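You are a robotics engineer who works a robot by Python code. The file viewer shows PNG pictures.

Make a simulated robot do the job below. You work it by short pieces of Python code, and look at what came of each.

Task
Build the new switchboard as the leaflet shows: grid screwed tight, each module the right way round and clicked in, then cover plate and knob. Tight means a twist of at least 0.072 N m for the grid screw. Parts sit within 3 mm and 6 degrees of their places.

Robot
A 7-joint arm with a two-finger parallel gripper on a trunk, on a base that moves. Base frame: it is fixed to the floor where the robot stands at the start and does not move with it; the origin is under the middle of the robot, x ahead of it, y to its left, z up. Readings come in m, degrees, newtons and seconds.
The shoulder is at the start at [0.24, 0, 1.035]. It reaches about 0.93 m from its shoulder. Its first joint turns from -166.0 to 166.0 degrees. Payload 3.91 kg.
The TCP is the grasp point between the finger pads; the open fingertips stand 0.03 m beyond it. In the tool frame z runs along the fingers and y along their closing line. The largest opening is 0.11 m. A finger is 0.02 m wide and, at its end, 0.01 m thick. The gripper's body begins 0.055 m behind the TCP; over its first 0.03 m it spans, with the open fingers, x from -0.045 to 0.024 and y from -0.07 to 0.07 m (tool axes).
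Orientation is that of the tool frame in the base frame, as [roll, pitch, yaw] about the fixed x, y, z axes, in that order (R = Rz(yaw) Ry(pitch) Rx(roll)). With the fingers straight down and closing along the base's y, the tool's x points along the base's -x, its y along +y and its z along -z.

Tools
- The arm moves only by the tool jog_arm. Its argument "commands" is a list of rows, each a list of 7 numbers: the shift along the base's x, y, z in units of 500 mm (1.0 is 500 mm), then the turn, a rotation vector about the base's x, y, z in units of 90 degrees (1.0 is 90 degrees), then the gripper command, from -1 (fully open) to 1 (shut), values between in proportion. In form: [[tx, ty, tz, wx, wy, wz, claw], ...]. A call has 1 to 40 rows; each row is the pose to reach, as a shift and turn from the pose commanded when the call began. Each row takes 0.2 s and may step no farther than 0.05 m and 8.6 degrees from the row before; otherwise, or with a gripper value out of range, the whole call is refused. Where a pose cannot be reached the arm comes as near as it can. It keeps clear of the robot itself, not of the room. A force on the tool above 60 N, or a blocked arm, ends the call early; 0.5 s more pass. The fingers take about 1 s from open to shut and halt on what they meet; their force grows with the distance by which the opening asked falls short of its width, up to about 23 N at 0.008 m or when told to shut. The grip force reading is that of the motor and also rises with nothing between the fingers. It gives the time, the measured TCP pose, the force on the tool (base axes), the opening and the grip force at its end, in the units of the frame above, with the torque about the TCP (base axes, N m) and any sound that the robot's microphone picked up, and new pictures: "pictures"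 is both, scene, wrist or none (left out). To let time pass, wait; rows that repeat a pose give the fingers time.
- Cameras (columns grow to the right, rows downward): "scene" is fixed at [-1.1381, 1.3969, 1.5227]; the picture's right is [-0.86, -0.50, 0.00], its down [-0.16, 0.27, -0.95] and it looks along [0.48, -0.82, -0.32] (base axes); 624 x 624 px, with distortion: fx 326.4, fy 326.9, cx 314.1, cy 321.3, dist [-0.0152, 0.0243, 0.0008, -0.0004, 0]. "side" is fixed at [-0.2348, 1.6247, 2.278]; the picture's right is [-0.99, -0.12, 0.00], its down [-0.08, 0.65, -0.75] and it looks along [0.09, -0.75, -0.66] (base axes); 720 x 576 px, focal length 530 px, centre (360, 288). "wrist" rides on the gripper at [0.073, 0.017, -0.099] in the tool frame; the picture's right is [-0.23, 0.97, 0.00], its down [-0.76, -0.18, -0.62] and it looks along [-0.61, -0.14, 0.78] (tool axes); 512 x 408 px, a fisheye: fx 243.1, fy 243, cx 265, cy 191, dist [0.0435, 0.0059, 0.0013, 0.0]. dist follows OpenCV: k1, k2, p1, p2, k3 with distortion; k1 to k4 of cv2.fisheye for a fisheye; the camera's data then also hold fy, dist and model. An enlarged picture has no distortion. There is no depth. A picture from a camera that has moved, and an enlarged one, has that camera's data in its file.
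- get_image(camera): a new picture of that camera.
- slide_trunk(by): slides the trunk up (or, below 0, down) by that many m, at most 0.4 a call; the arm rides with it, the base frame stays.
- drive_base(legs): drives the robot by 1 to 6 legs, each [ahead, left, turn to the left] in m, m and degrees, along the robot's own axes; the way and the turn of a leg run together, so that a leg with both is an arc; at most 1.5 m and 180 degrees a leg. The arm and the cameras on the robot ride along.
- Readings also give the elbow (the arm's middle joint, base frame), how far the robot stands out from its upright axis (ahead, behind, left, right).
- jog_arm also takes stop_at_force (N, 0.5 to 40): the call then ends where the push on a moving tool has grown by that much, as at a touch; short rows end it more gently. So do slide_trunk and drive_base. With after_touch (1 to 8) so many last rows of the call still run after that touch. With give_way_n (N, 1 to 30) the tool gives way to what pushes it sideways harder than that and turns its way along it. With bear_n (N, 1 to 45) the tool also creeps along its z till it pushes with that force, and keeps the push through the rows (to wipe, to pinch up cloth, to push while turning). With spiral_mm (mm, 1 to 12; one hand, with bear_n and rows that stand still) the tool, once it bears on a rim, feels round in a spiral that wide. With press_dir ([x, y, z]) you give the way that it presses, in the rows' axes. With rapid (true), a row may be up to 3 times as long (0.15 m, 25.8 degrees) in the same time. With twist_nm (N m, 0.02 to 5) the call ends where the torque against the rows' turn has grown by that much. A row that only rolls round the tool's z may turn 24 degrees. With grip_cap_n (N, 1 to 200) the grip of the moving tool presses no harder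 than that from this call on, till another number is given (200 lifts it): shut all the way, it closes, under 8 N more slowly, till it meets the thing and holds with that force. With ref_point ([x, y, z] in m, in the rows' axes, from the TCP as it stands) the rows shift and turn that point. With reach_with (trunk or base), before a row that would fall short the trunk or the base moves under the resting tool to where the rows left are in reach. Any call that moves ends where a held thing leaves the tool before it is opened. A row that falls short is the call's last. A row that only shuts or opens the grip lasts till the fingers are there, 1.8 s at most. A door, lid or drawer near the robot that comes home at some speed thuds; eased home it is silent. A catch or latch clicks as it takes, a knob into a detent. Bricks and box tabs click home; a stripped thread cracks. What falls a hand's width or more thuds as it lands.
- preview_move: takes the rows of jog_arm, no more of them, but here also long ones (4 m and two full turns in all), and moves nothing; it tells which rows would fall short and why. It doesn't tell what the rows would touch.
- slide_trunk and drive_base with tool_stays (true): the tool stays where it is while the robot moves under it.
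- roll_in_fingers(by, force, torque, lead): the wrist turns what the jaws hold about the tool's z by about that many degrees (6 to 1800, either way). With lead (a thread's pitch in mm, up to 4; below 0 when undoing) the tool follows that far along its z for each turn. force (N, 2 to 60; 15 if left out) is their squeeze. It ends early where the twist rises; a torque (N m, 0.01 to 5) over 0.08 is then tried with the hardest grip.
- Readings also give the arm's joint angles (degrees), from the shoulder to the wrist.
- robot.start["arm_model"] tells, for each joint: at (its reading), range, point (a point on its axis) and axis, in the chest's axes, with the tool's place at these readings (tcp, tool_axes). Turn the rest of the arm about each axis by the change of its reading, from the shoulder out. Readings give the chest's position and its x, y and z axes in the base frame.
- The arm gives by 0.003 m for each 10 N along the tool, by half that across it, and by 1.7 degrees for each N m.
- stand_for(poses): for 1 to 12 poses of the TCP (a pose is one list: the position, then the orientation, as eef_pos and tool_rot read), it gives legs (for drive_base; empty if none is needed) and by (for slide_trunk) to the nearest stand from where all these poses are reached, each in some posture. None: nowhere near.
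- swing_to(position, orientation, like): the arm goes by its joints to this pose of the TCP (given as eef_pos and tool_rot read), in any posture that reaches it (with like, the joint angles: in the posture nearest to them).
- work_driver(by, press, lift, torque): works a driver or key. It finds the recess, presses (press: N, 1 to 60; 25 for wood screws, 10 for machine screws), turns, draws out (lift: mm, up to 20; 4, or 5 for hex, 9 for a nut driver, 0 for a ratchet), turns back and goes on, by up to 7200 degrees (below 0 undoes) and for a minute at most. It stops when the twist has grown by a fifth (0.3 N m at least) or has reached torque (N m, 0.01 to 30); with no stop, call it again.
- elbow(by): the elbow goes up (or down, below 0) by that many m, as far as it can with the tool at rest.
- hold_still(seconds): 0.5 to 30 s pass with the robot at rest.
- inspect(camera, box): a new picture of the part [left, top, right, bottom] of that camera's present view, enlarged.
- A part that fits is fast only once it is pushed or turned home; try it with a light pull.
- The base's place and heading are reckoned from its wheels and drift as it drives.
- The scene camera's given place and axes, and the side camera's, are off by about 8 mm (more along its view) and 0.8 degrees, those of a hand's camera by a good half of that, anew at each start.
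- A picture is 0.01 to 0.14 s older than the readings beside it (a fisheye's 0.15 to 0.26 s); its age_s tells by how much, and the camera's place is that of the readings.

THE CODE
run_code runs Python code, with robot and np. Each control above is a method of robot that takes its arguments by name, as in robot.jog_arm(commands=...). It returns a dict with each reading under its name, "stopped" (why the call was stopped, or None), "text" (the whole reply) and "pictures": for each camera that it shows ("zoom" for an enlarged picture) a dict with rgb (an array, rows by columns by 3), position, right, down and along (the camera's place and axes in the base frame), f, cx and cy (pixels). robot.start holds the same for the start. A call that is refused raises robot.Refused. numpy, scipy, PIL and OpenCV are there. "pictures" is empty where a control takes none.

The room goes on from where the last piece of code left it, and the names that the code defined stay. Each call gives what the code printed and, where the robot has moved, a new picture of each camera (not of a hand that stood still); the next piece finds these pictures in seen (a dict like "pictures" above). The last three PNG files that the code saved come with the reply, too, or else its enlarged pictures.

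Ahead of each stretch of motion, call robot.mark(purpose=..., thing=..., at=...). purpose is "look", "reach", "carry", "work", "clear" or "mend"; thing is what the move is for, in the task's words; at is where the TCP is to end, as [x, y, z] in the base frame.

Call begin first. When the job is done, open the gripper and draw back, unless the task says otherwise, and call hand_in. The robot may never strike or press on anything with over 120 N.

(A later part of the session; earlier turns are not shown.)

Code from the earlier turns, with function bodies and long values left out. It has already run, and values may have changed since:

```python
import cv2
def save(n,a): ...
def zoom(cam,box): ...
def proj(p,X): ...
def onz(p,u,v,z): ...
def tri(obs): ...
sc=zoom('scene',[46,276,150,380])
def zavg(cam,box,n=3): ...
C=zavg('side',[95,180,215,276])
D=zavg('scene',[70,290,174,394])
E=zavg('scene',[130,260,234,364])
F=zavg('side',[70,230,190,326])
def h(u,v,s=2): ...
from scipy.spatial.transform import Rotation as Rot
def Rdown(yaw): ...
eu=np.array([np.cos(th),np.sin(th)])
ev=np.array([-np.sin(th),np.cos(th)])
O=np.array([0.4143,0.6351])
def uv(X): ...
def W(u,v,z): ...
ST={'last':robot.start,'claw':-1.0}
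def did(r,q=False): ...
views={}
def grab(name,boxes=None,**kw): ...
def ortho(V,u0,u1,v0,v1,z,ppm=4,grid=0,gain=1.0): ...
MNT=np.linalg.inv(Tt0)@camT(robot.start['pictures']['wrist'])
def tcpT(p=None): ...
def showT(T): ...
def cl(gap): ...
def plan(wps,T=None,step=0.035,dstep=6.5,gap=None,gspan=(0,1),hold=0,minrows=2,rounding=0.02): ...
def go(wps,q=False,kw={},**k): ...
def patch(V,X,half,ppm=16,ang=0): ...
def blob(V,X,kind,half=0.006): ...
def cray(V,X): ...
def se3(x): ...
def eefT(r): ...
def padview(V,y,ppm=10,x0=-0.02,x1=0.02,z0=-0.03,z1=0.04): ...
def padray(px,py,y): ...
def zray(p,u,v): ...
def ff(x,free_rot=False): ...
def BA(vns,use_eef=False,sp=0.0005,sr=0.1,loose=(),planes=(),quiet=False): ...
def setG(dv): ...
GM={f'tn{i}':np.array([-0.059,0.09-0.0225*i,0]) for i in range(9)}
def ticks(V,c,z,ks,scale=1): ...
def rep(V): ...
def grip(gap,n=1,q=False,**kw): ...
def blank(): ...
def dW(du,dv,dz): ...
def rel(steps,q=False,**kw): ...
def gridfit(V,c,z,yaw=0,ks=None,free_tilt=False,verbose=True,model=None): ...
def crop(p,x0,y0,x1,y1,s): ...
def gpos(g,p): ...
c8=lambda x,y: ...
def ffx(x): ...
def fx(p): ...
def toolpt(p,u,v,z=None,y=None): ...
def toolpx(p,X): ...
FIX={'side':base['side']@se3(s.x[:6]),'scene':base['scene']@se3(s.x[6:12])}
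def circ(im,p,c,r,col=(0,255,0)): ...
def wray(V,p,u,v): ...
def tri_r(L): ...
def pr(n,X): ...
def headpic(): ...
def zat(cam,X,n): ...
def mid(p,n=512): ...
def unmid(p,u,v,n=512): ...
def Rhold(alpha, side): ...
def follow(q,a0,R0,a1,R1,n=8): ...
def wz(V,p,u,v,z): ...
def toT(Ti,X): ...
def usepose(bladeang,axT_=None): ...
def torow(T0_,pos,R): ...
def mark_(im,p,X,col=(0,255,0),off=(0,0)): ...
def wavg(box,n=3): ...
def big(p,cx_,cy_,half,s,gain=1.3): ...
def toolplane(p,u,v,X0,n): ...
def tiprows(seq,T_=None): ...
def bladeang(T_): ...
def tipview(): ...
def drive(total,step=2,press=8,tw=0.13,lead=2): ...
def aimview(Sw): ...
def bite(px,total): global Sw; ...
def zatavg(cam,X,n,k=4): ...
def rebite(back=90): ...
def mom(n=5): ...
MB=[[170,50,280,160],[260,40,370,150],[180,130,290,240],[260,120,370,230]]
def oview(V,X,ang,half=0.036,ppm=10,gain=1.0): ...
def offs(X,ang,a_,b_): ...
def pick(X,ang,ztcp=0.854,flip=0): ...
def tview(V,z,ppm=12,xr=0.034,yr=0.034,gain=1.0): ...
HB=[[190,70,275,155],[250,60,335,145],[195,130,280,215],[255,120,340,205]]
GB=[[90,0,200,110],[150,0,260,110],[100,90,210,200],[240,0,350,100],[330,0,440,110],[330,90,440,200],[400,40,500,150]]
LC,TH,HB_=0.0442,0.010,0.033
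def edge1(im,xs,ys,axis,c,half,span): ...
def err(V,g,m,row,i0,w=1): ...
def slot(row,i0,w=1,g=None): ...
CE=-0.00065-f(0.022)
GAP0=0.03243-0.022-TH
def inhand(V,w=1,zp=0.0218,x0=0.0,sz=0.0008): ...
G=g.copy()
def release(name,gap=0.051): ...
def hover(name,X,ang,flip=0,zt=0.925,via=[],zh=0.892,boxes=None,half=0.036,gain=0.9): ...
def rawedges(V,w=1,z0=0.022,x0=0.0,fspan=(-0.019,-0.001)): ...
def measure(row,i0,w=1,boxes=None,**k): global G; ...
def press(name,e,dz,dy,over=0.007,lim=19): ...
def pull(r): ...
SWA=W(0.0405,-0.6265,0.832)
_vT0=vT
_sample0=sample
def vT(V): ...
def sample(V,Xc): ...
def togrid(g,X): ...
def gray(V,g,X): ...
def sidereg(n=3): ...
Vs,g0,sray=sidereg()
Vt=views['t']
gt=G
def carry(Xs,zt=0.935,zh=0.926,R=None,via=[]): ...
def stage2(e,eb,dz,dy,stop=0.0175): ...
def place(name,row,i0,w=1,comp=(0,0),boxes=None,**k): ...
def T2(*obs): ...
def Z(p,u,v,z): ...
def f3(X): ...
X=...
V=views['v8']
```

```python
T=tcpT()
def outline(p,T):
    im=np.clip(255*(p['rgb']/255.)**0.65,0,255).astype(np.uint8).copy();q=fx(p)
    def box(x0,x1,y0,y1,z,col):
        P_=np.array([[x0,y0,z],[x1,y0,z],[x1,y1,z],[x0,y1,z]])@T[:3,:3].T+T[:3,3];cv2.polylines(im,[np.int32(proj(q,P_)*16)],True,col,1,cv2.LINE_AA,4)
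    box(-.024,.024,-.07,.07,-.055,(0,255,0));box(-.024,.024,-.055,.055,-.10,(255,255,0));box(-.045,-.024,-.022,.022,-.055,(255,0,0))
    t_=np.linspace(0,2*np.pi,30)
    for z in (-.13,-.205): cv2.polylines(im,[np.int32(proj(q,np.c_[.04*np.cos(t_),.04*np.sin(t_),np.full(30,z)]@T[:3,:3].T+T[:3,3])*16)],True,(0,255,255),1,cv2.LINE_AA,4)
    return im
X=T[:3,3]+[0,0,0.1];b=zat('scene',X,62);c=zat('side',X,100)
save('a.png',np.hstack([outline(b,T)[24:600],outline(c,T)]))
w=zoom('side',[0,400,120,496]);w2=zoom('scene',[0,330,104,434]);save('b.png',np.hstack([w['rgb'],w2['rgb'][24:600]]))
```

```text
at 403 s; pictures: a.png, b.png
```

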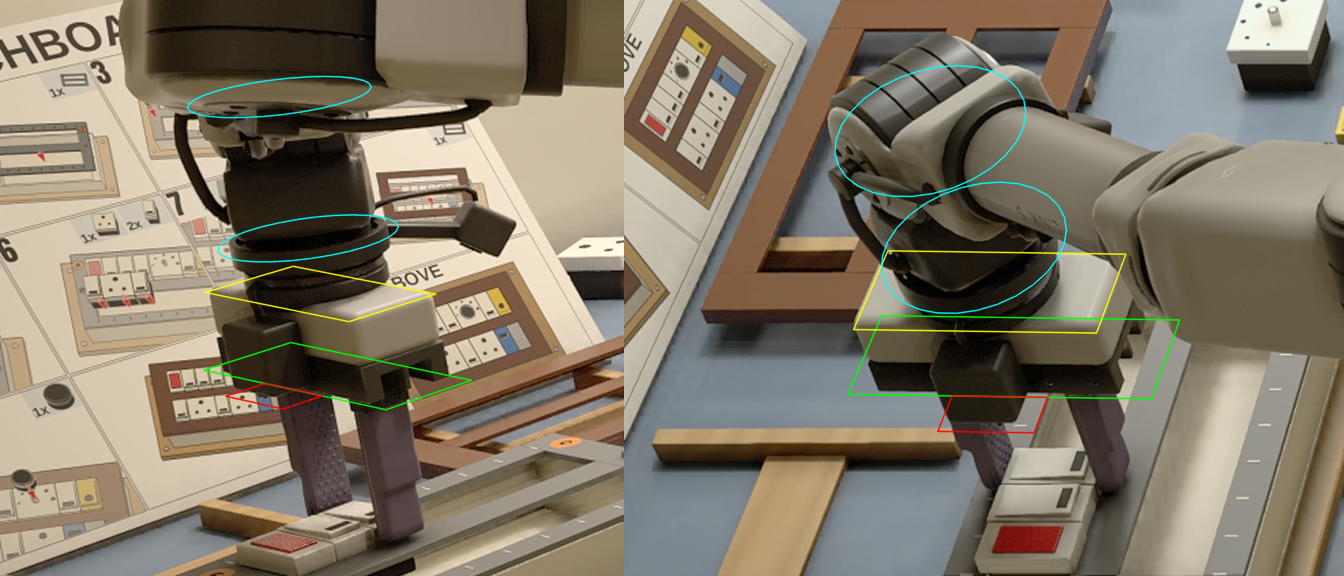

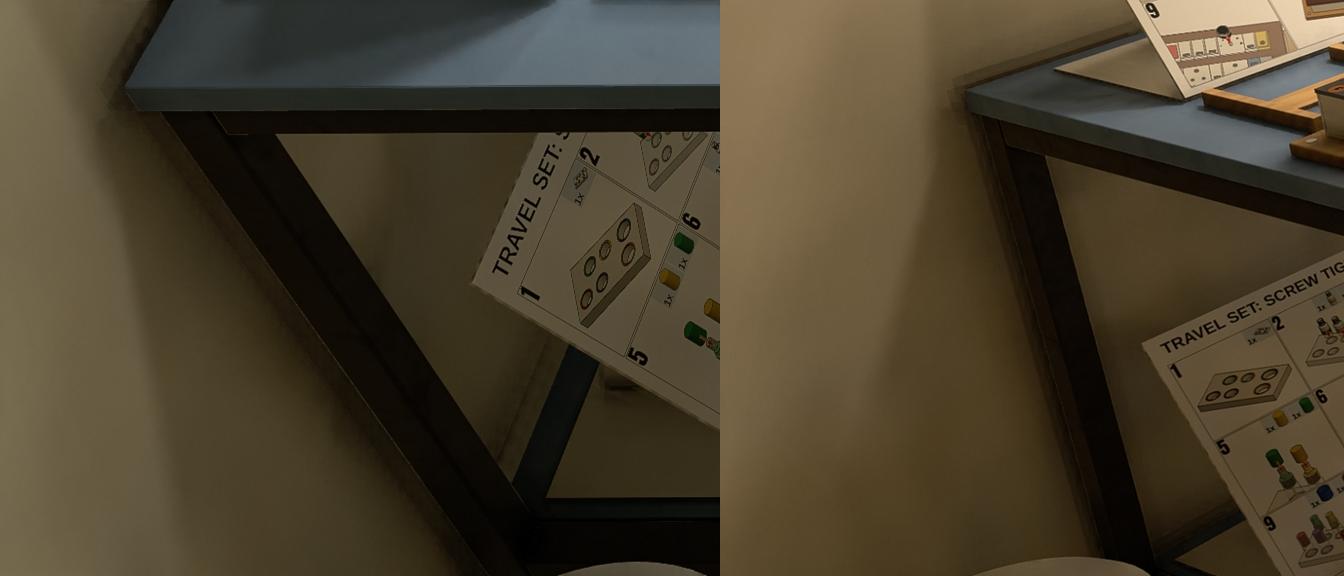

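```python
MNT0=MNT.copy();OFF=np.eye(4)
def setlean(theta,d=0.0063):
    """work in an upright frame on the held cap while the real tool leans by theta about its closing line"""
    global MNT,OFF
    OFF=np.eye(4) if theta==0 else se3([0,0,0.030-d,0,0,0])@se3([0,0,0,0,np.radians(theta),0])@se3([0,0,-0.022,0,0,0])
    MNT=np.linalg.inv(OFF)@MNT0
def run(rows,q=False,**kw):
    for i in range(0,len(rows),40):
        part=np.array(rows[i:i+40]);k2=dict(kw)
        if i:
            b=np.array(rows[i-1]);Rb=Rot.from_rotvec(b[3:6]*np.pi/2)
            part[:,:3]-=b[:3];part[:,3:6]=(Rot.from_rotvec(part[:,3:6]*np.pi/2)*Rb.inv()).as_rotvec()/(np.pi/2)
        if np.abs(OFF-np.eye(4)).max()>1e-9 and np.abs(part[:,3:6]).max()>1e-6: k2['ref_point']=[float(x) for x in eefT(ST['last'])[:3,:3]@OFF[:3,3]]
        r=robot.jog_arm(commands=part.tolist(),**k2);ST['claw']=float(part[-1,6]);did(r,q)
        if 'out of reach' in r['text']: print('SHORT:',[l for l in r['text'].split('\n') if 'out of reach' in l]);break
        if r['stopped']: break
    return r
def legs_to(uvc,head=None):
    x,y,hd=ST['last']['robot x, y, heading'];hd=np.degrees(np.arctan2(ST['last']['chest axes'][0][1],ST['last']['chest axes'][0][0])) if False else hd
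    d=W(*uvc,0)[:2]-[x,y];dl=0 if head is None else head-hd;t_=np.radians(hd+dl/2);k=1 if abs(dl)<1e-6 else np.radians(dl/2)/np.sin(np.radians(dl/2))
    return [[float(k*(np.cos(t_)*d[0]+np.sin(t_)*d[1])),float(k*(-np.sin(t_)*d[0]+np.cos(t_)*d[1])),float(dl)]]
def drive_to(uvc,head=None):
    L=legs_to(uvc,head);r=robot.drive_base(legs=L);did(r);x,y,hd=r['robot x, y, heading'];print('legs',np.round(L,3),'base uv',uv([x,y]).round(3),hd,'elbow',f3(r['elbow']),'tcp',f3(r['eef_pos']));return r
release('switch module')
p=tcpT()[:3,3];go([(p+[0,0,0.05],None)],step=0.02,q=True)
SWC=W(0.524,-0.718,0.832);robot.mark(purpose='reach',thing='switch module',at=[SWC[0],SWC[1],0.854])
S2=(-0.365,-0.725);r=drive_to(S2,22)
```

```text
time_s:410.7 | eef_pos:[0.7542, 0.2783, 0.9417] | tool_rot:[-179.9, -0.3, -62.0] | force:[-0.8, 0.4, 0.0] | moment:[-0.02, 0.04, -0.01] | finger_gap:0.0516 | gripper_force:0.0 | joint angles:[-68.2, 106.4, 103.1, 102.6, 76.2, 74.0, 53.3]
legs [[ 0.194 -0.56  21.9  ]] base uv [-0.365 -0.732] 21.8 elbow [ -51. -330. 1239.] tcp [ 290. -398.  942.]
at 411 s; pictures: scene, wrist, side
```

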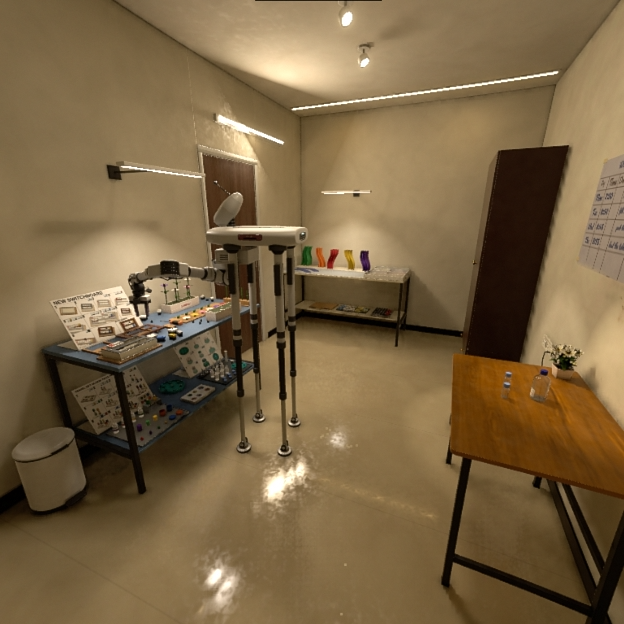

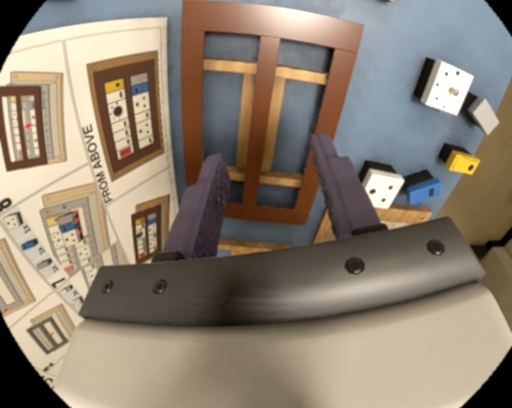

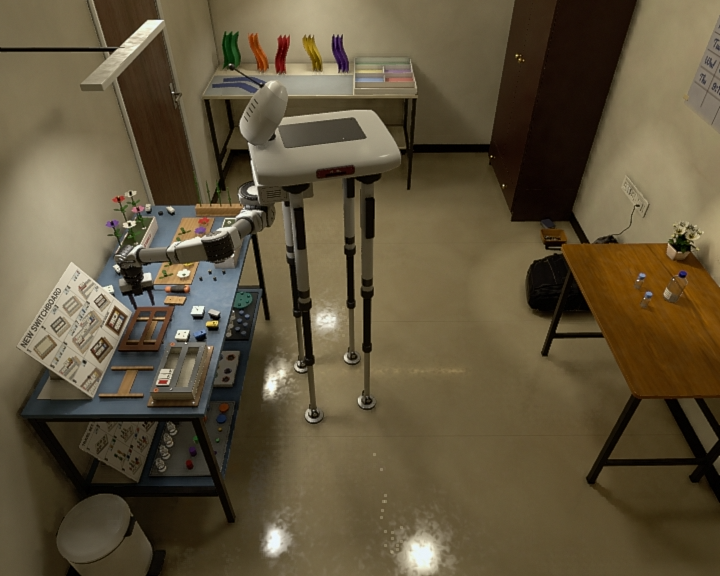

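```python
V=grab('c1',x0=140,y0=0,x1=512,y1=250)
save('b.png',np.hstack([ortho(V,0.03,0.39,-0.50,-0.22,0.828,2.2,0.05),ortho(views['v2'],0.03,0.39,-0.50,-0.22,0.828,2.2,0.05)]))
print(showT(tcpT()))
```

```text
uv [ 0.2892 -0.397 ] z 0.9407 xyz [0.7529 0.2793 0.9407] rpy [-1.7984e+02 -6.0000e-02 -6.2120e+01]
at 411 s; pictures: b.png
```

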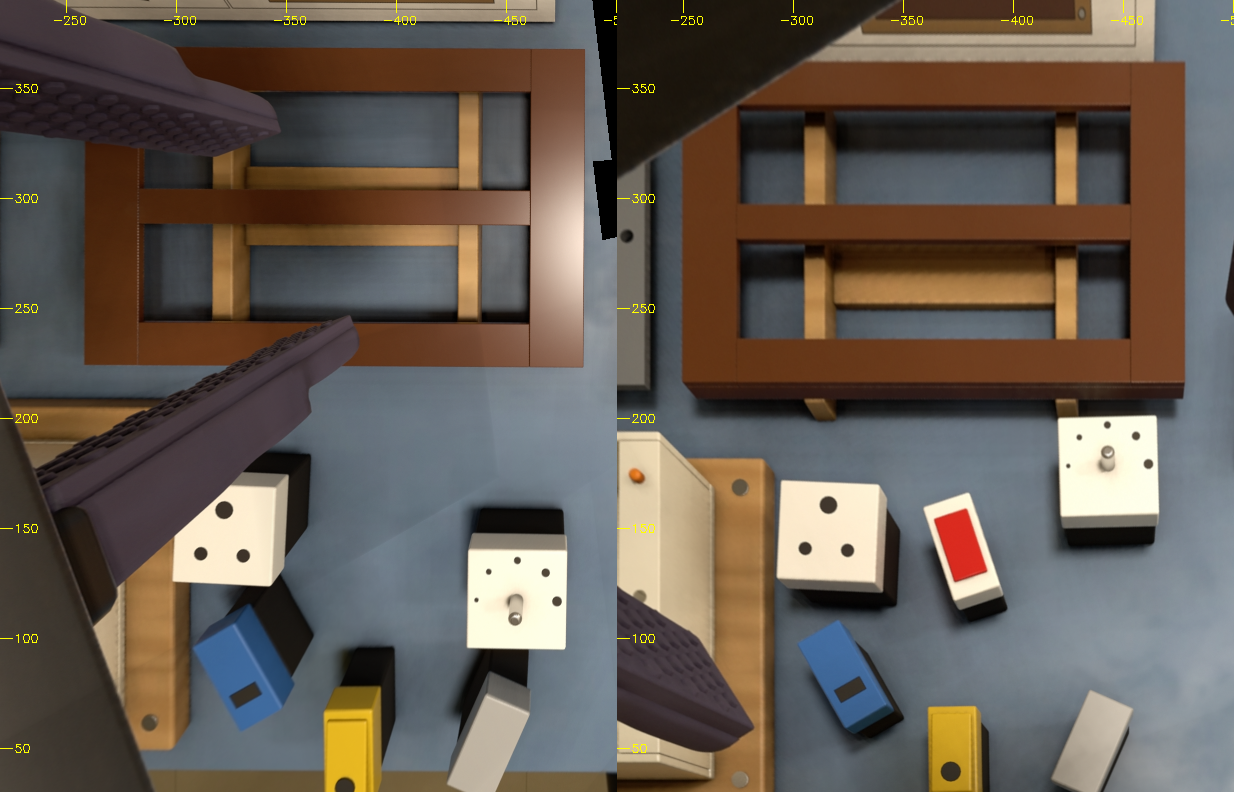

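```python
def shiftO(du,dv):
    global O
    d=du*eu+dv*ev;O=O+d
    for k in FIX: FIX[k][:2,3]+=d
shiftO(0.003,-0.0048)
SWC=W(0.524,-0.718,0.832);ang=-47
setlean(-8)
R=Rdown(7.5+ang-90);xd=R.as_matrix()[:,0]
wps=[(W(0.37,-0.58,0.93),Rdown(7.5-25-90)),(W(0.47,-0.67,0.915),R),(SWC-xd*0.012+[0,0,0.058],None)]
rows=plan(wps,gap=0.06,hold=2,step=0.035,rounding=0.025);pv=robot.preview_move(commands=rows)['text'];print(pv)
if pv.startswith('every'):
    run(rows);print(showT(tcpT()))
    V=grab('m',boxes=MB);save('a.png',oview(V,SWC,ang,gain=1.0))
    X=tcpT()[:3,3]+[0,0,0.07];b=zat('scene',X,56);c=zat('side',X,80);save('b.png',np.hstack([b['rgb'][24:600],c['rgb']]))
```

```text
every row is in reach
time_s:414.4 | eef_pos:[1.0426, -0.0013, 0.8924] | tool_rot:[179.9, -8.1, -129.2] | force:[-0.2, 0.4, 0.2] | moment:[0.0, 0.0, 0.0] | finger_gap:0.0594 | gripper_force:0.1 | joint angles:[-4.8, 89.8, 100.3, 42.4, 75.2, 86.3, 114.6]
    None ['mean force: [0.42, 0.2, -0.36]', "joints allow a turn about the tool's z of: [50.0, -290.0]"]
uv [ 0.533  -0.7101] z 0.8904 xyz [ 1.039  -0.0037  0.8904] rpy [ 1.7971e+02  1.0000e-02 -1.2917e+02]
at 414 s; pictures: scene, wrist, side, a.png, b.png
```

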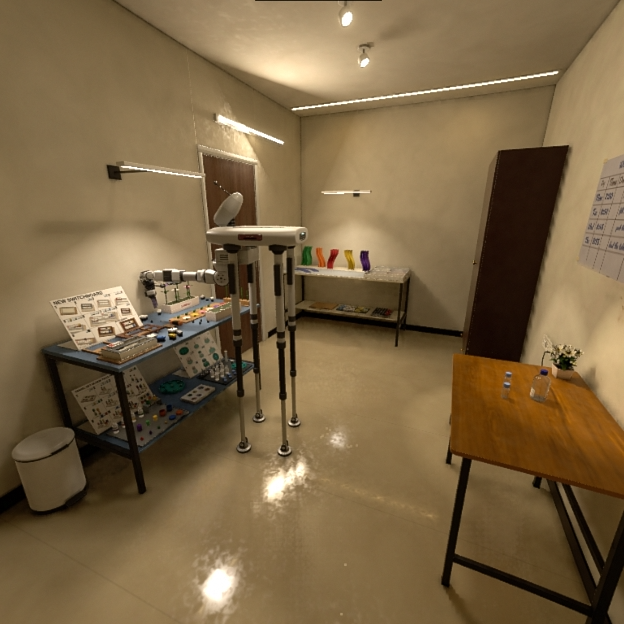

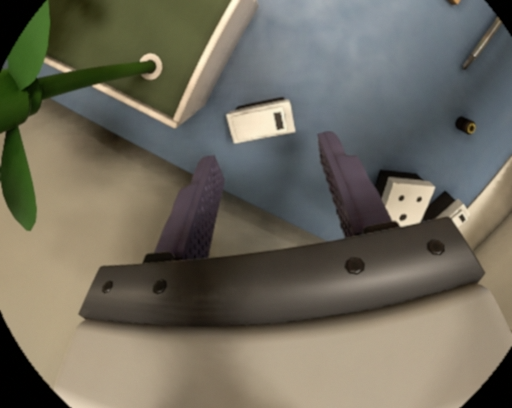

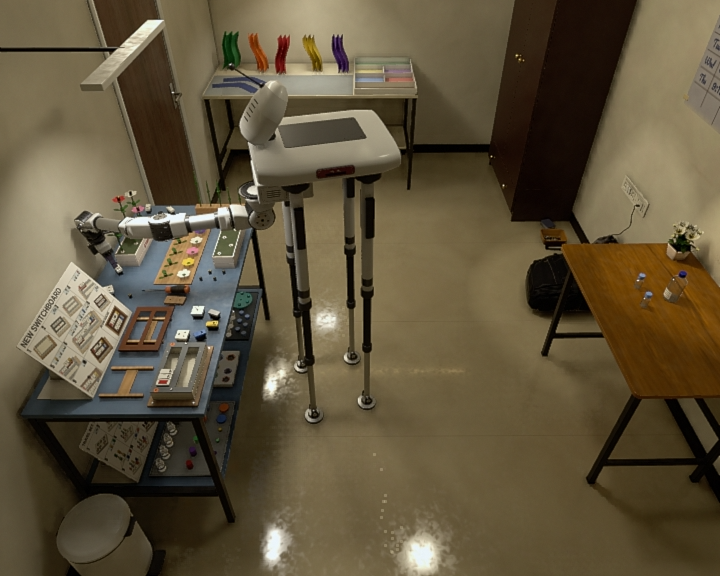

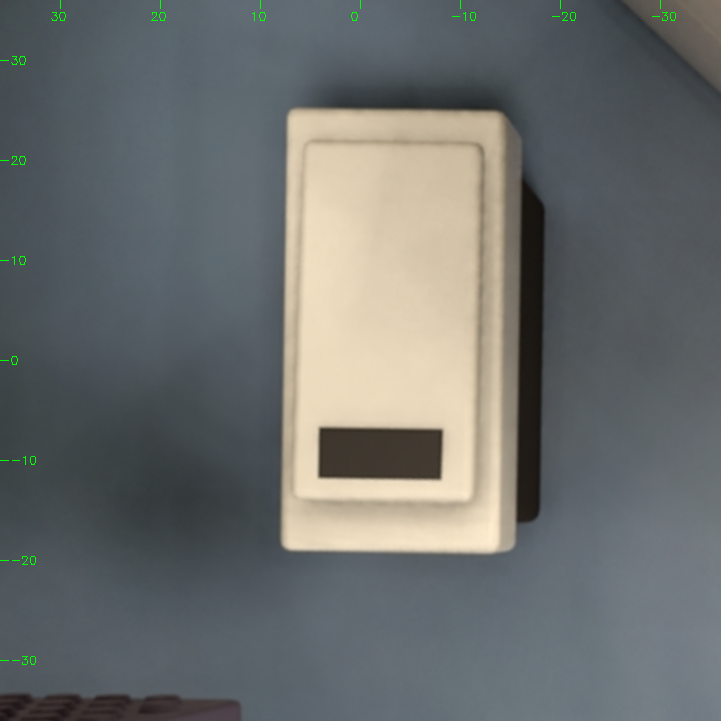

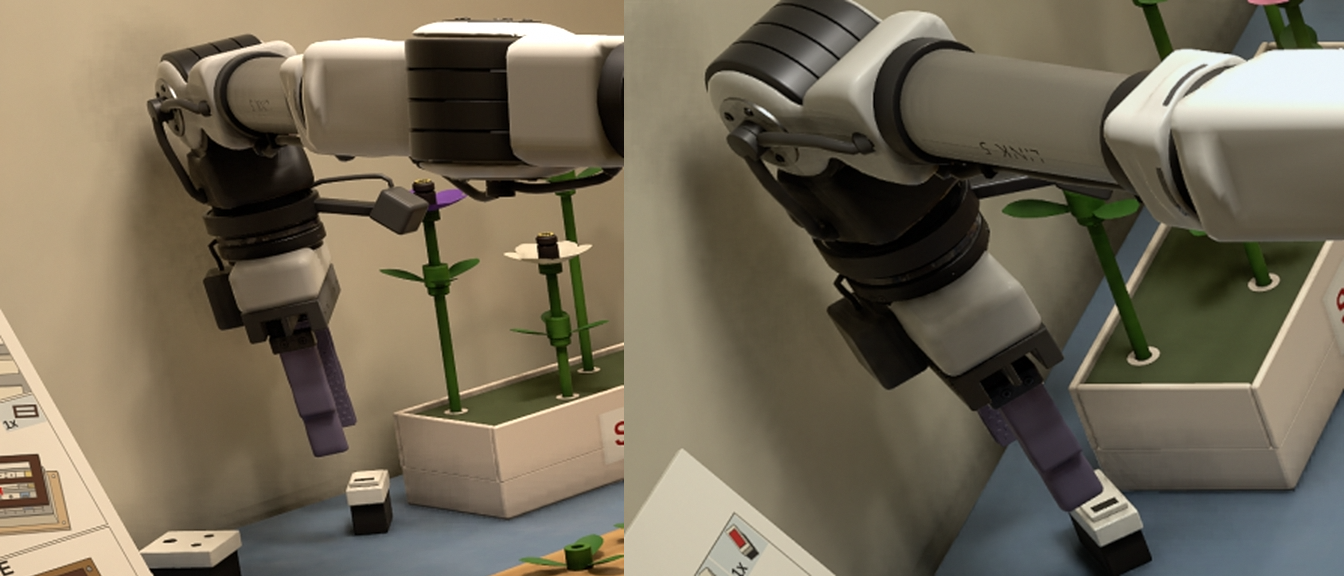

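```python
X=offs(SWC,ang,0.0029,-0.00335);ang2=ang-0.85
V['tiles'].append(zoom('wrist',[120,60,230,170]))
im=oview(V,np.r_[X[:2],0.864],ang2,half=0.07,ppm=5)
for gap,col in ((0.054,(255,0,0)),):
    cv2.rectangle(im,(350-50+27,350-int((gap/2+0.016)*5000)),(350+50+27-54,350-int(gap/2*5000)),col,1) if False else cv2.rectangle(im,(350-50-27,350-int((gap/2+0.016)*5000)),(350+50-27,350-int(gap/2*5000)),col,1)
save('a.png',im)
```

```text
at 414 s; pictures: a.png
```

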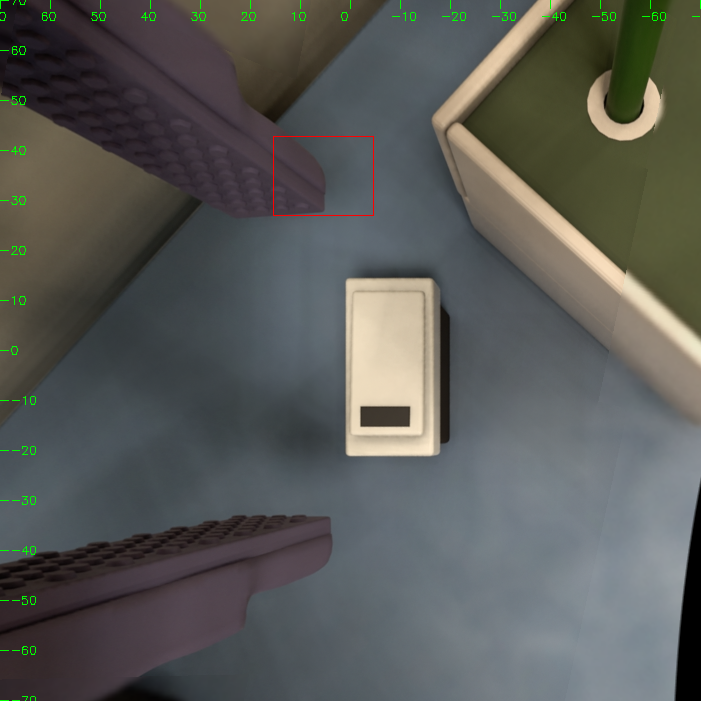

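```python
ST['claw']=cl(0.06)
R=Rdown(7.5+ang2-90);e_=np.r_[X[:2],0.854]
go([(e_-xd*0.0035+[0,0,0.02],R),(e_,None)],step=0.012,rounding=0.008,gap=0.055,gspan=(0,.4),q=True)
r=grip(0.03,q=True);print('gap',r['finger_gap'],r['gripper_force'],r['force'],showT(tcpT()))
robot.mark(purpose='carry',thing='switch module',at=(slot(1,3)+[0,0,0.0325]).tolist())
p=tcpT()[:3,3];Xs=slot(1,3);Rb=Rdown(7.5-0.2-90)
wps=[(p-xd*0.008+[0,0,0.04],None),(W(0.47,-0.665,0.925),None),(W(0.32,-0.54,0.937),Rdown(7.5-25-90)),(np.r_[Xs[:2],0.937],Rb),(np.r_[Xs[:2],0.927],None)]
rows=plan(wps,hold=2,step=0.036,rounding=0.02);pv=robot.preview_move(commands=rows)['text'];print(pv)
if pv.startswith('every'):
    run(rows);m,e,eb,dz,dy=measure(1,3);save('a.png',m['vis'])
```

```text
gap 0.0433 23.3 [-0.2, -0.6, -0.1] uv [ 0.5239 -0.7212] z 0.8536 xyz [ 1.0314 -0.016   0.8536] rpy [-1.7978e+02 -1.4000e-01 -1.3094e+02]
every row is in reach
time_s:422.8 | eef_pos:[0.5734, 0.5195, 0.9282] | tool_rot:[-179.9, -7.9, -82.6] | force:[0.4, -0.3, -0.4] | moment:[-0.02, 0.02, -0.02] | finger_gap:0.0433 | gripper_force:22.8 | joint angles:[-84.1, 96.4, 100.9, 70.2, 73.3, 85.9, 120.3]
    None ['mean force: [-0.18, 0.12, -0.15]', "joints allow a turn about the tool's z of: [50.0, -310.0]"]
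grid [ 108.64 -144.42  855.82] yaw -0.461 tilt  n 13 rms 0.37
in hand: ztop 22.02 x F,N,B [-0.28 -0.29  0.08] slope -0.40 strengths [0.13 0.56 0.39]
to slot: cap [ 1.2  -0.21] bottom [1.17 0.12] cap underside above grid 38.71 yaw err -0.15
at 423 s; pictures: scene, wrist, side, a.png
```

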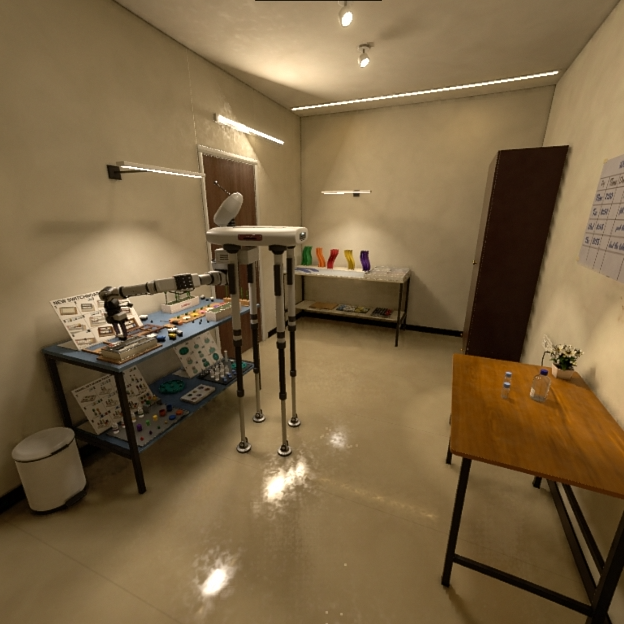

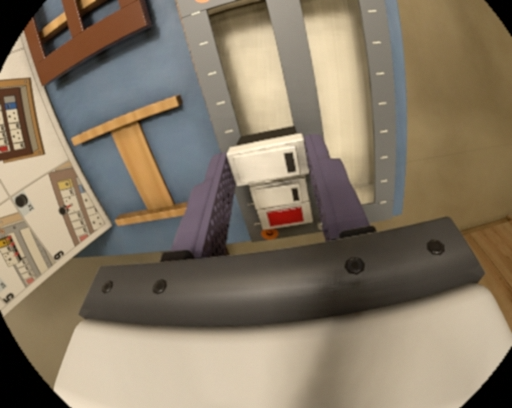

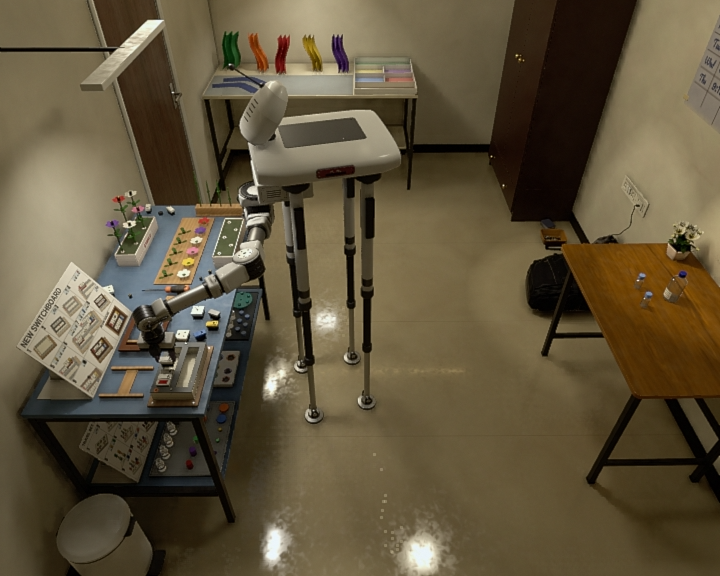

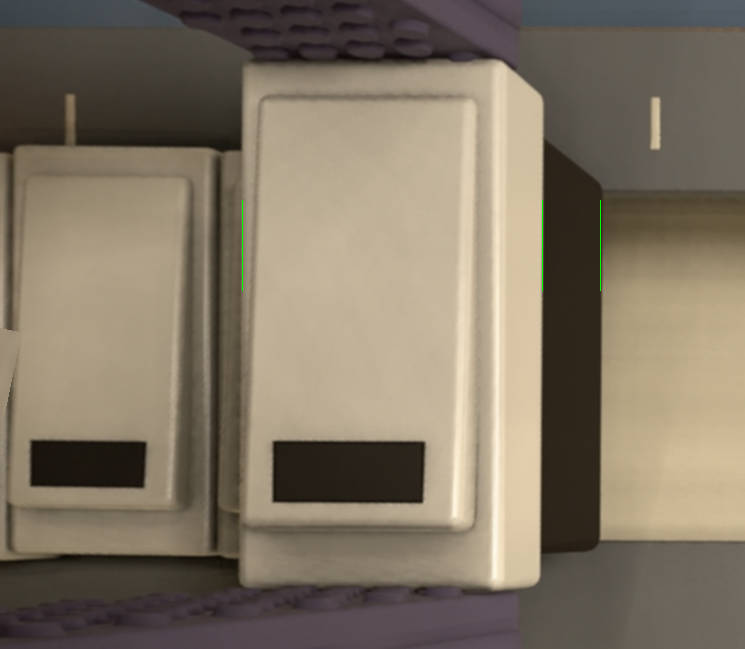

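```python
def place(name,row,i0,w=1,comp=(0,0),boxes=None,first=None,**k):
    m,e,eb,dz,dy=first or measure(row,i0,w,boxes,**k)
    if np.abs(e).max()>0.005 or abs(m['xF']-m['xN'])>0.0005 or abs(m['xB']-m['xN'])>0.001: print('CHECK');save('a.png',m['vis']);return False
    k=dict(k);k.update(zp=m['z']-GAP0,sz=0.0003,x0=m['xN'])
    r=stage2(e,eb,dz,dy);m,e,eb,dz,dy=measure(row,i0,w,boxes,**k)
    if np.abs(e).max()>0.0014 or dz>0.021 or abs(m['xF']-m['xN'])>0.0006: print('CHECK 2');save('a.png',m['vis']);return False
    r,ok=press(name,e+np.array(comp),dz,dy*0.7)
    if ok: fz=pull(r);ok=fz<-2
    m,e,eb,dz,dy=measure(row,i0,w,boxes,**k);save('a.png',m['vis']);return ok
print(place('switch module',1,3,comp=(-0.0002,-0.0003),first=(m,e,eb,dz,dy)))
```

```text
stage2 None [0.22, -0.14, 0.09]
grid [ 108.88 -144.22  855.15] yaw -0.468 tilt  n 12 rms 0.29
in hand: ztop 22.06 x F,N,B [-0.29 -0.31  0.07] slope -0.39 strengths [0.13 0.55 0.38]
to slot: cap [ 0.31 -0.97] bottom [ 0.3  -0.66] cap underside above grid 17.41 yaw err -0.13
press: None [0.6, 1.5, 11.4] ['heard: snap'] went 17.5 of 17.4
pull: [-0.42, 2.62, -2.56] rose 0.2 []
grid [ 108.54 -144.9   855.29] yaw -0.404 tilt  n 12 rms 0.4
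in hand: ztop 22.02 x F,N,B [-0.3  -0.3   0.08] slope -0.38 strengths [0.33 0.55 0.38]
to slot: cap [-0.42 -0.32] bottom [-0.38 -0.06] cap underside above grid -0.01 yaw err -0.2
True
at 429 s; pictures: scene, wrist, side, a.png
```

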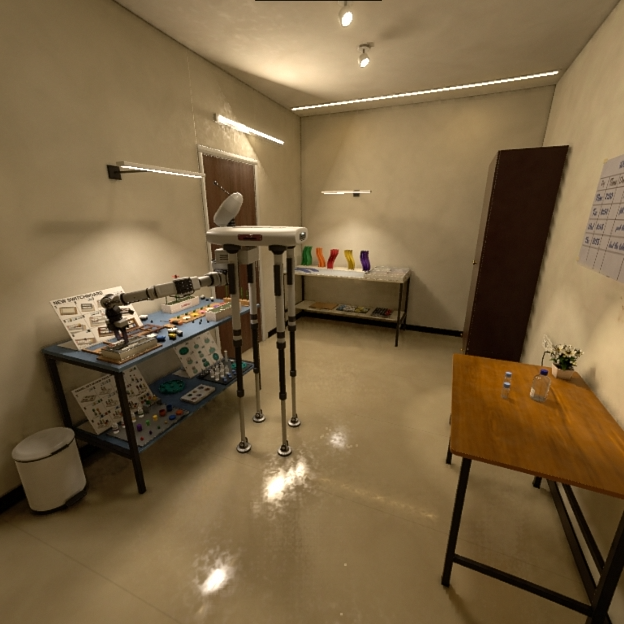

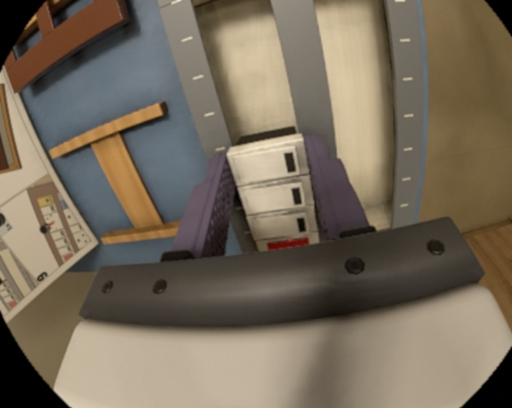

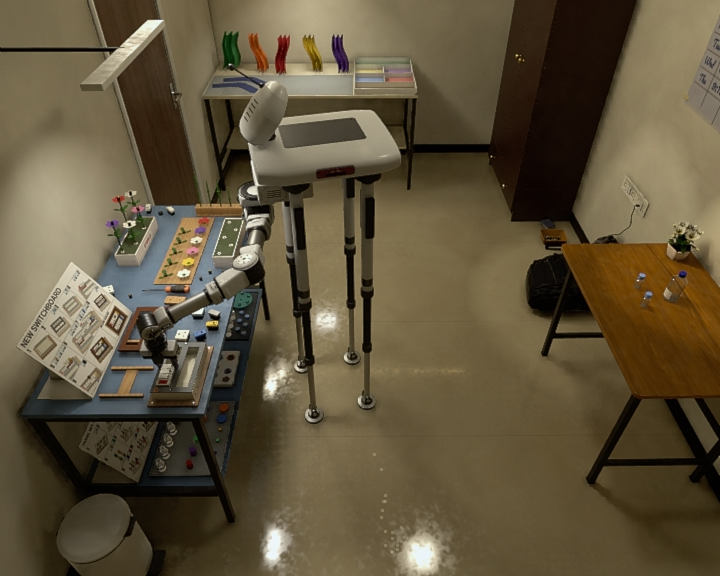

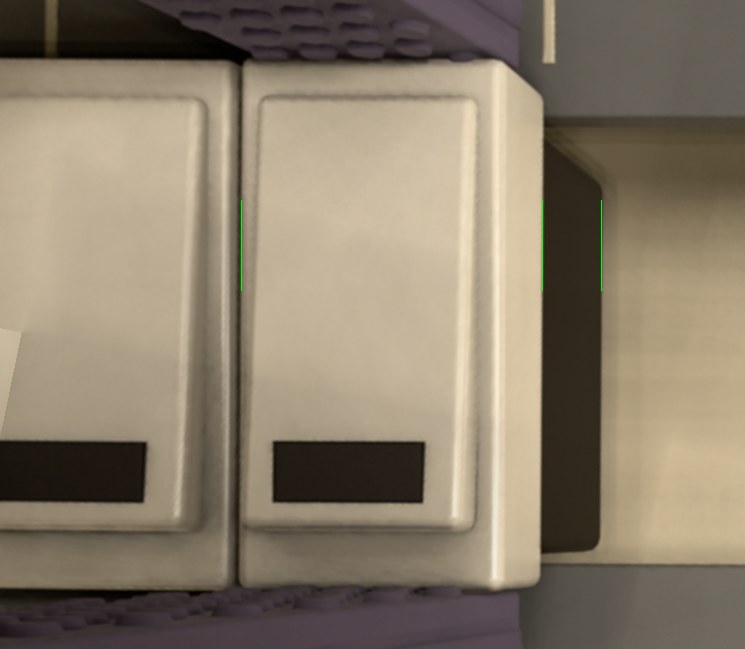

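```python
import inspect as _I
print('HB',HB,'GB',GB,'MB',MB,'GAP0',GAP0)
print(showT(tcpT()), ST['last']['text'])
```

```text
HB [[190, 70, 275, 155], [250, 60, 335, 145], [195, 130, 280, 215], [255, 120, 340, 205]] GB [[90, 0, 200, 110], [150, 0, 260, 110], [100, 90, 210, 200], [240, 0, 350, 100], [330, 0, 440, 110], [330, 90, 440, 200], [400, 40, 500, 150]] MB [[170, 50, 280, 160], [260, 40, 370, 150], [180, 130, 290, 240], [260, 120, 370, 230]] GAP0 0.00043000000000000156
uv [ 0.1398 -0.134 ] z 0.8877 xyz [0.574  0.5161 0.8877] rpy [179.88   0.29 -82.58] time_s: 428.7
eef_pos: [0.5747, 0.5206, 0.8908]
tool_rot: [179.9, -7.7, -82.6]
force: [0.1, 2.5, -3.7]
mean force: [-0.42, 2.62, -2.56]
moment: [0.15, 0.01, 0.02]
finger_gap: 0.0433
gripper_force: 23.5
joint angles: [-83.5, 93.5, 102.8, 69.8, 75.5, 83.0, 120.3]
elbow: [0.3075, 0.3061, 1.1561]
joints allow a turn about the tool's z of: [50.0, -310.0]
trunk travel left (down, up): [-0.658, 0.024]
robot x, y, heading: [0.1479, -0.1383, 21.8]
stands out: [0.705, 0.34, 0.527, 0.34]
chest position: [0.2769, -0.0864, 1.142]
chest axes: [[0.9285, 0.3712, -0.0002], [-0.3712, 0.9285, -0.0003], [0.0001, 0.0004, 1.0]]
at 429 s; pictures: none, as the robot has not moved
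```

```python
print(CE,TH)
p=zatavg('side',W(0.10,-0.38,0.82),130,4);save('a.png',p['rgb'])
```

```text
[-0.00040776 -0.00020234  0.00144645] 0.01
at 429 s; pictures: a.png
```

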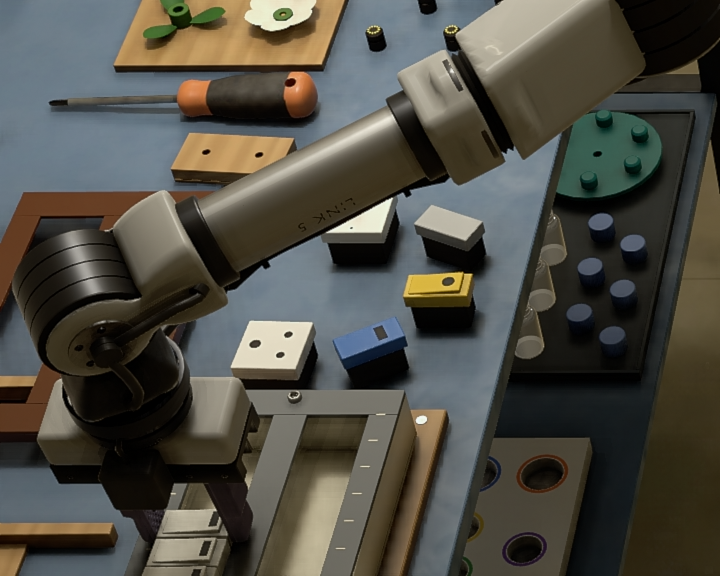

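```python
release('switch module');setlean(0)
Xr=W(0.118,-0.450,0.832)
V=hover('regulator module',Xr,0,half=0.045,boxes=[[150,40,270,160],[260,30,380,150],[160,140,280,260],[260,130,380,250]])
```

```text
time_s:432.5 | eef_pos:[0.5948, 0.1998, 0.8941] | tool_rot:[-179.9, -0.3, -82.5] | force:[0.8, 0.1, 0.3] | moment:[0.01, -0.02, 0.01] | finger_gap:0.0605 | gripper_force:0.0 | joint angles:[-90.6, 104.2, 105.1, 135.2, 90.3, 69.2, 61.5]
    None ['mean force: [0.11, 0.13, -0.05]', "joints allow a turn about the tool's z of: [110.0, -230.0]"]
   cam-TCP uv [ 0.1179 -0.4505] z 0.8924 xyz [0.5936 0.1995 0.8924] rpy [-1.7993e+02 -1.4000e-01 -8.2460e+01]  miss mm [-0.04 -0.51  0.43]
at 433 s; pictures: scene, wrist, side, a.png
```

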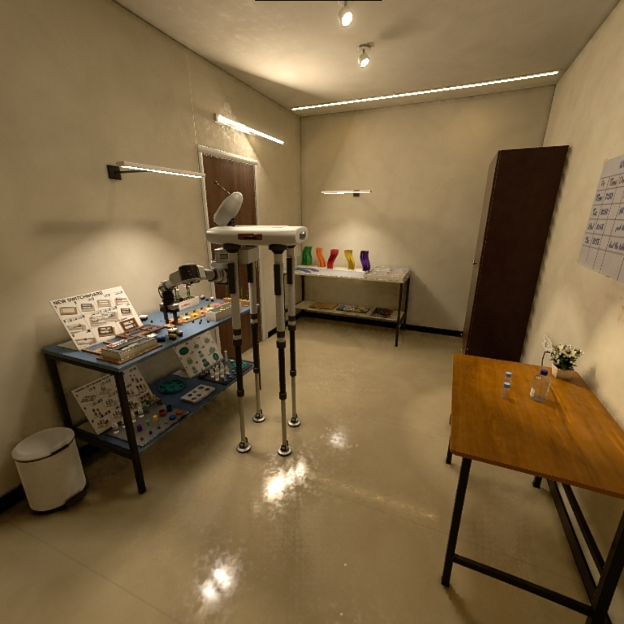

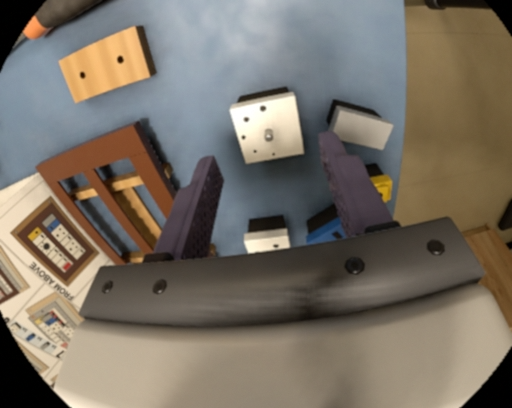

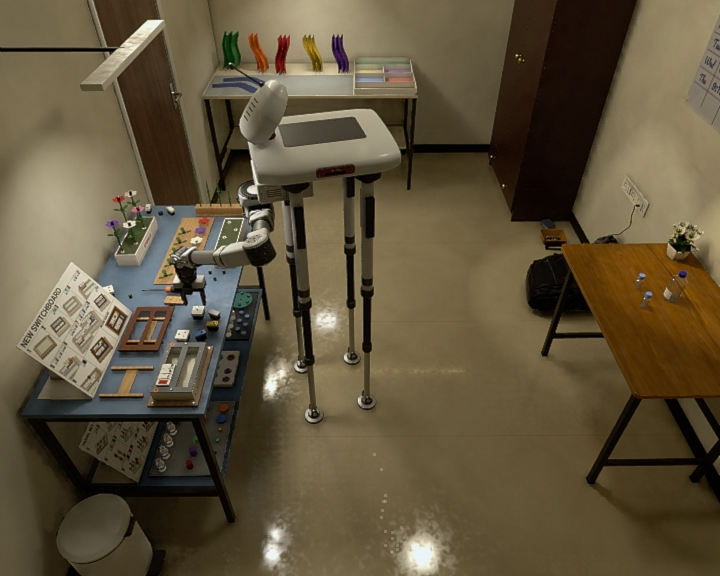

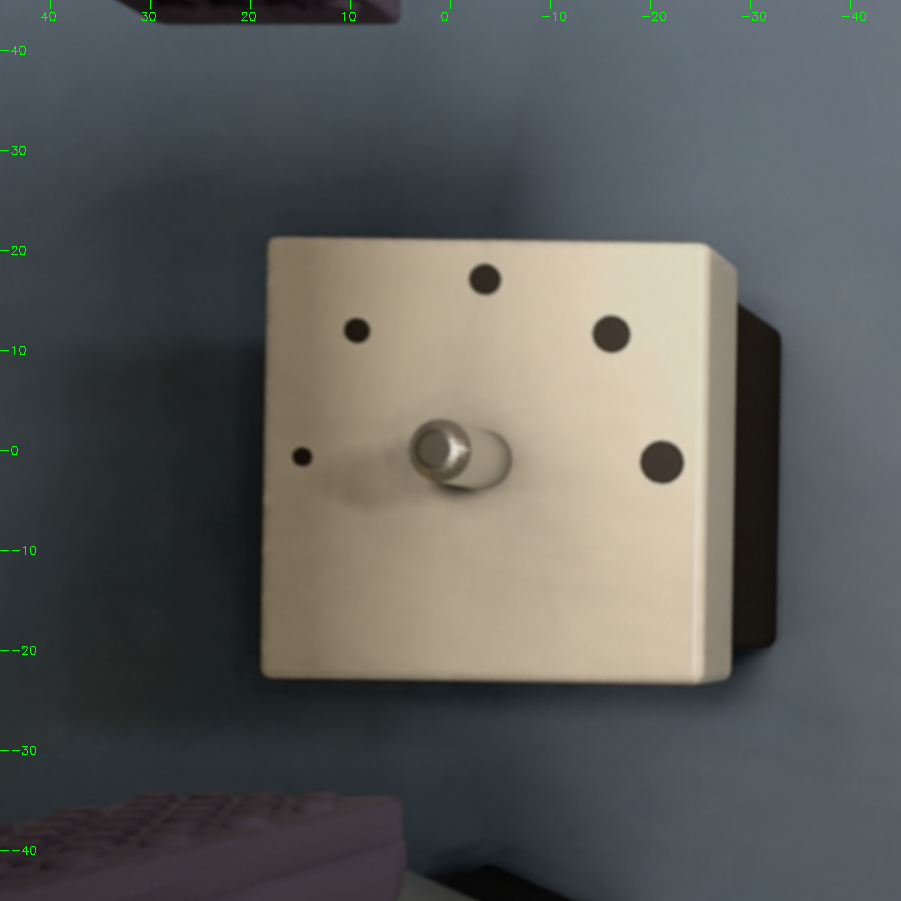

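```python
def pick(X,ang,ztcp=0.854,flip=0,gap=None):
    """come down on the cap and shut"""
    R=Rdown(7.5+ang-90+flip);p=tcpT()[:3,3];e=np.r_[X[:2],ztcp]
    r=go([(np.r_[e[:2],ztcp+0.018],R),(e,None)],step=0.012,rounding=0.008,q=True,gap=gap,gspan=(0,0.15))
    r=grip(0.03,q=True);print('gap',r['finger_gap'],r['gripper_force'],r['force'],showT(tcpT()));return r
Xr2=offs(Xr,0,-0.0010,-0.0034)
r=pick(Xr2,-0.85,gap=0.054)
if 0.041<r['finger_gap']<0.046:
    S=slot(1,4,2);robot.mark(purpose='carry',thing='regulator module',at=[S[0],S[1],0.888])
    r=carry(S)
    HB2=[[170,50,270,150],[250,40,350,140],[180,120,280,220],[255,110,355,210]]
    first=measure(1,4,2,HB2+GB);save('a.png',first[0]['vis'])
```

```text
gap 0.0436 23.1 [0.7, 0.5, 0.6] uv [ 0.1167 -0.4528] z 0.8520 xyz [0.5927 0.197  0.852 ] rpy [179.94  -0.21 -83.2 ]
grid [ 108.6  -143.88  855.49] yaw -0.48 tilt  n 12 rms 1.14
in hand: ztop 21.08 x F,N,B [-1.53 -1.51 -1.34] slope -0.19 strengths [0.13 0.58 0.38]
to slot: cap [-1.   -1.01] bottom [-1.07 -0.86] cap underside above grid 40.66 yaw err -0.24
at 438 s; pictures: scene, wrist, side, a.png
```

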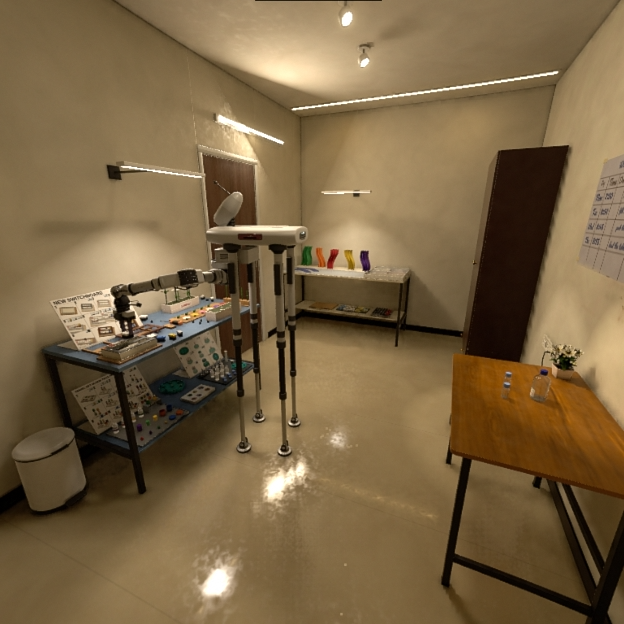

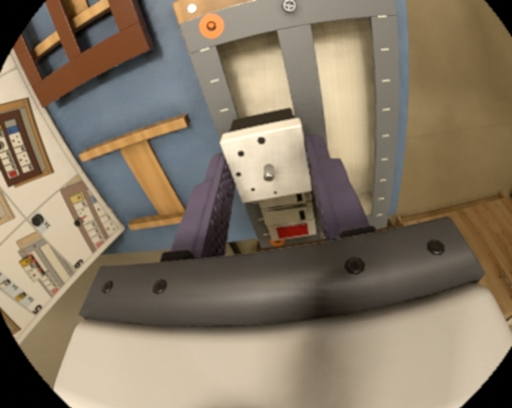

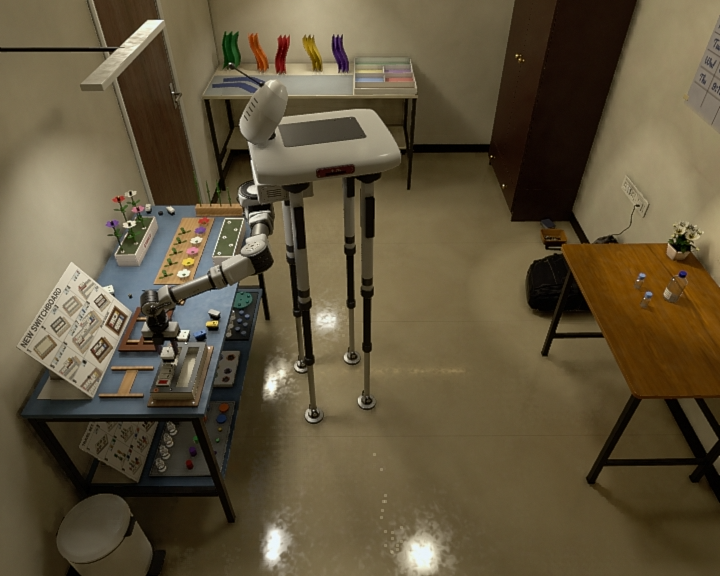

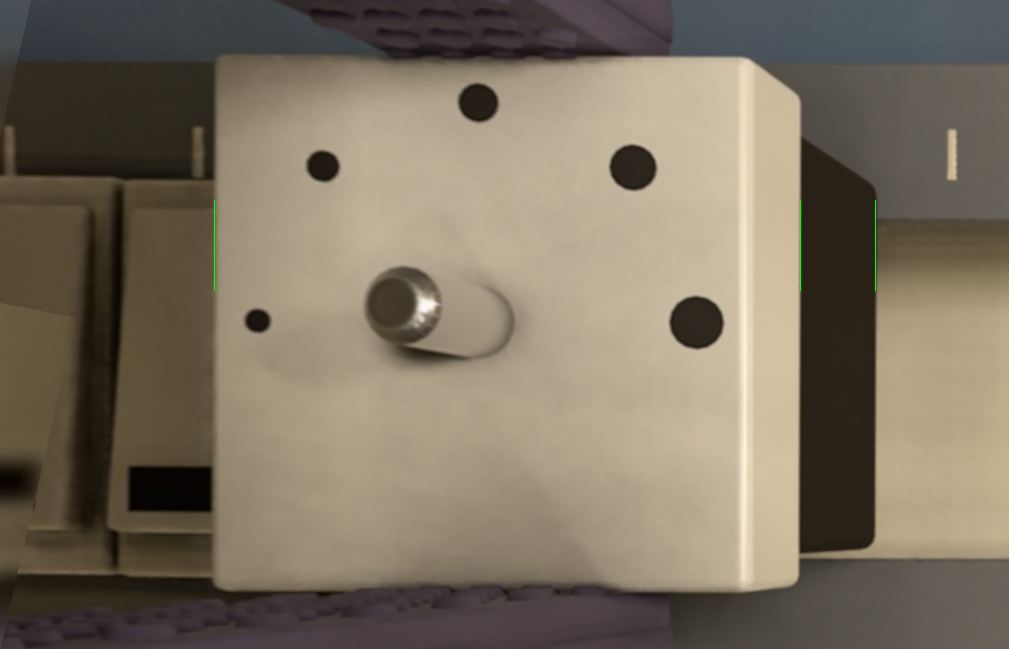

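```python
ok=place('regulator module',1,4,2,comp=(-0.0005,-0.0004),boxes=HB2+GB,first=first);print(ok)
```

```text
stage2 None [-0.39, 0.45, -0.46]
grid [ 108.83 -145.49  854.63] yaw -0.466 tilt  n 11 rms 1.33
in hand: ztop 21.06 x F,N,B [-1.5  -1.5  -1.31] slope -0.19 strengths [0.12 0.57 0.41]
to slot: cap [ 0.29 -0.6 ] bottom [ 0.2  -0.45] cap underside above grid 17.27 yaw err 0.28
press: None [3.0, 1.0, 14.3] ['heard: snap'] went 17.5 of 17.3
pull: [4.01, 2.49, -3.75] rose 0.1 []
grid [ 108.67 -144.05  854.43] yaw -0.411 tilt  n 10 rms 1.55
in hand: ztop 21.30 x F,N,B [-1.6  -1.63 -1.28] slope -0.30 strengths [0.2  0.56 0.37]
to slot: cap [-0.35 -0.4 ] bottom [-0.43 -0.1 ] cap underside above grid -0.16 yaw err -0.08
True
at 444 s; pictures: scene, wrist, side, a.png
```

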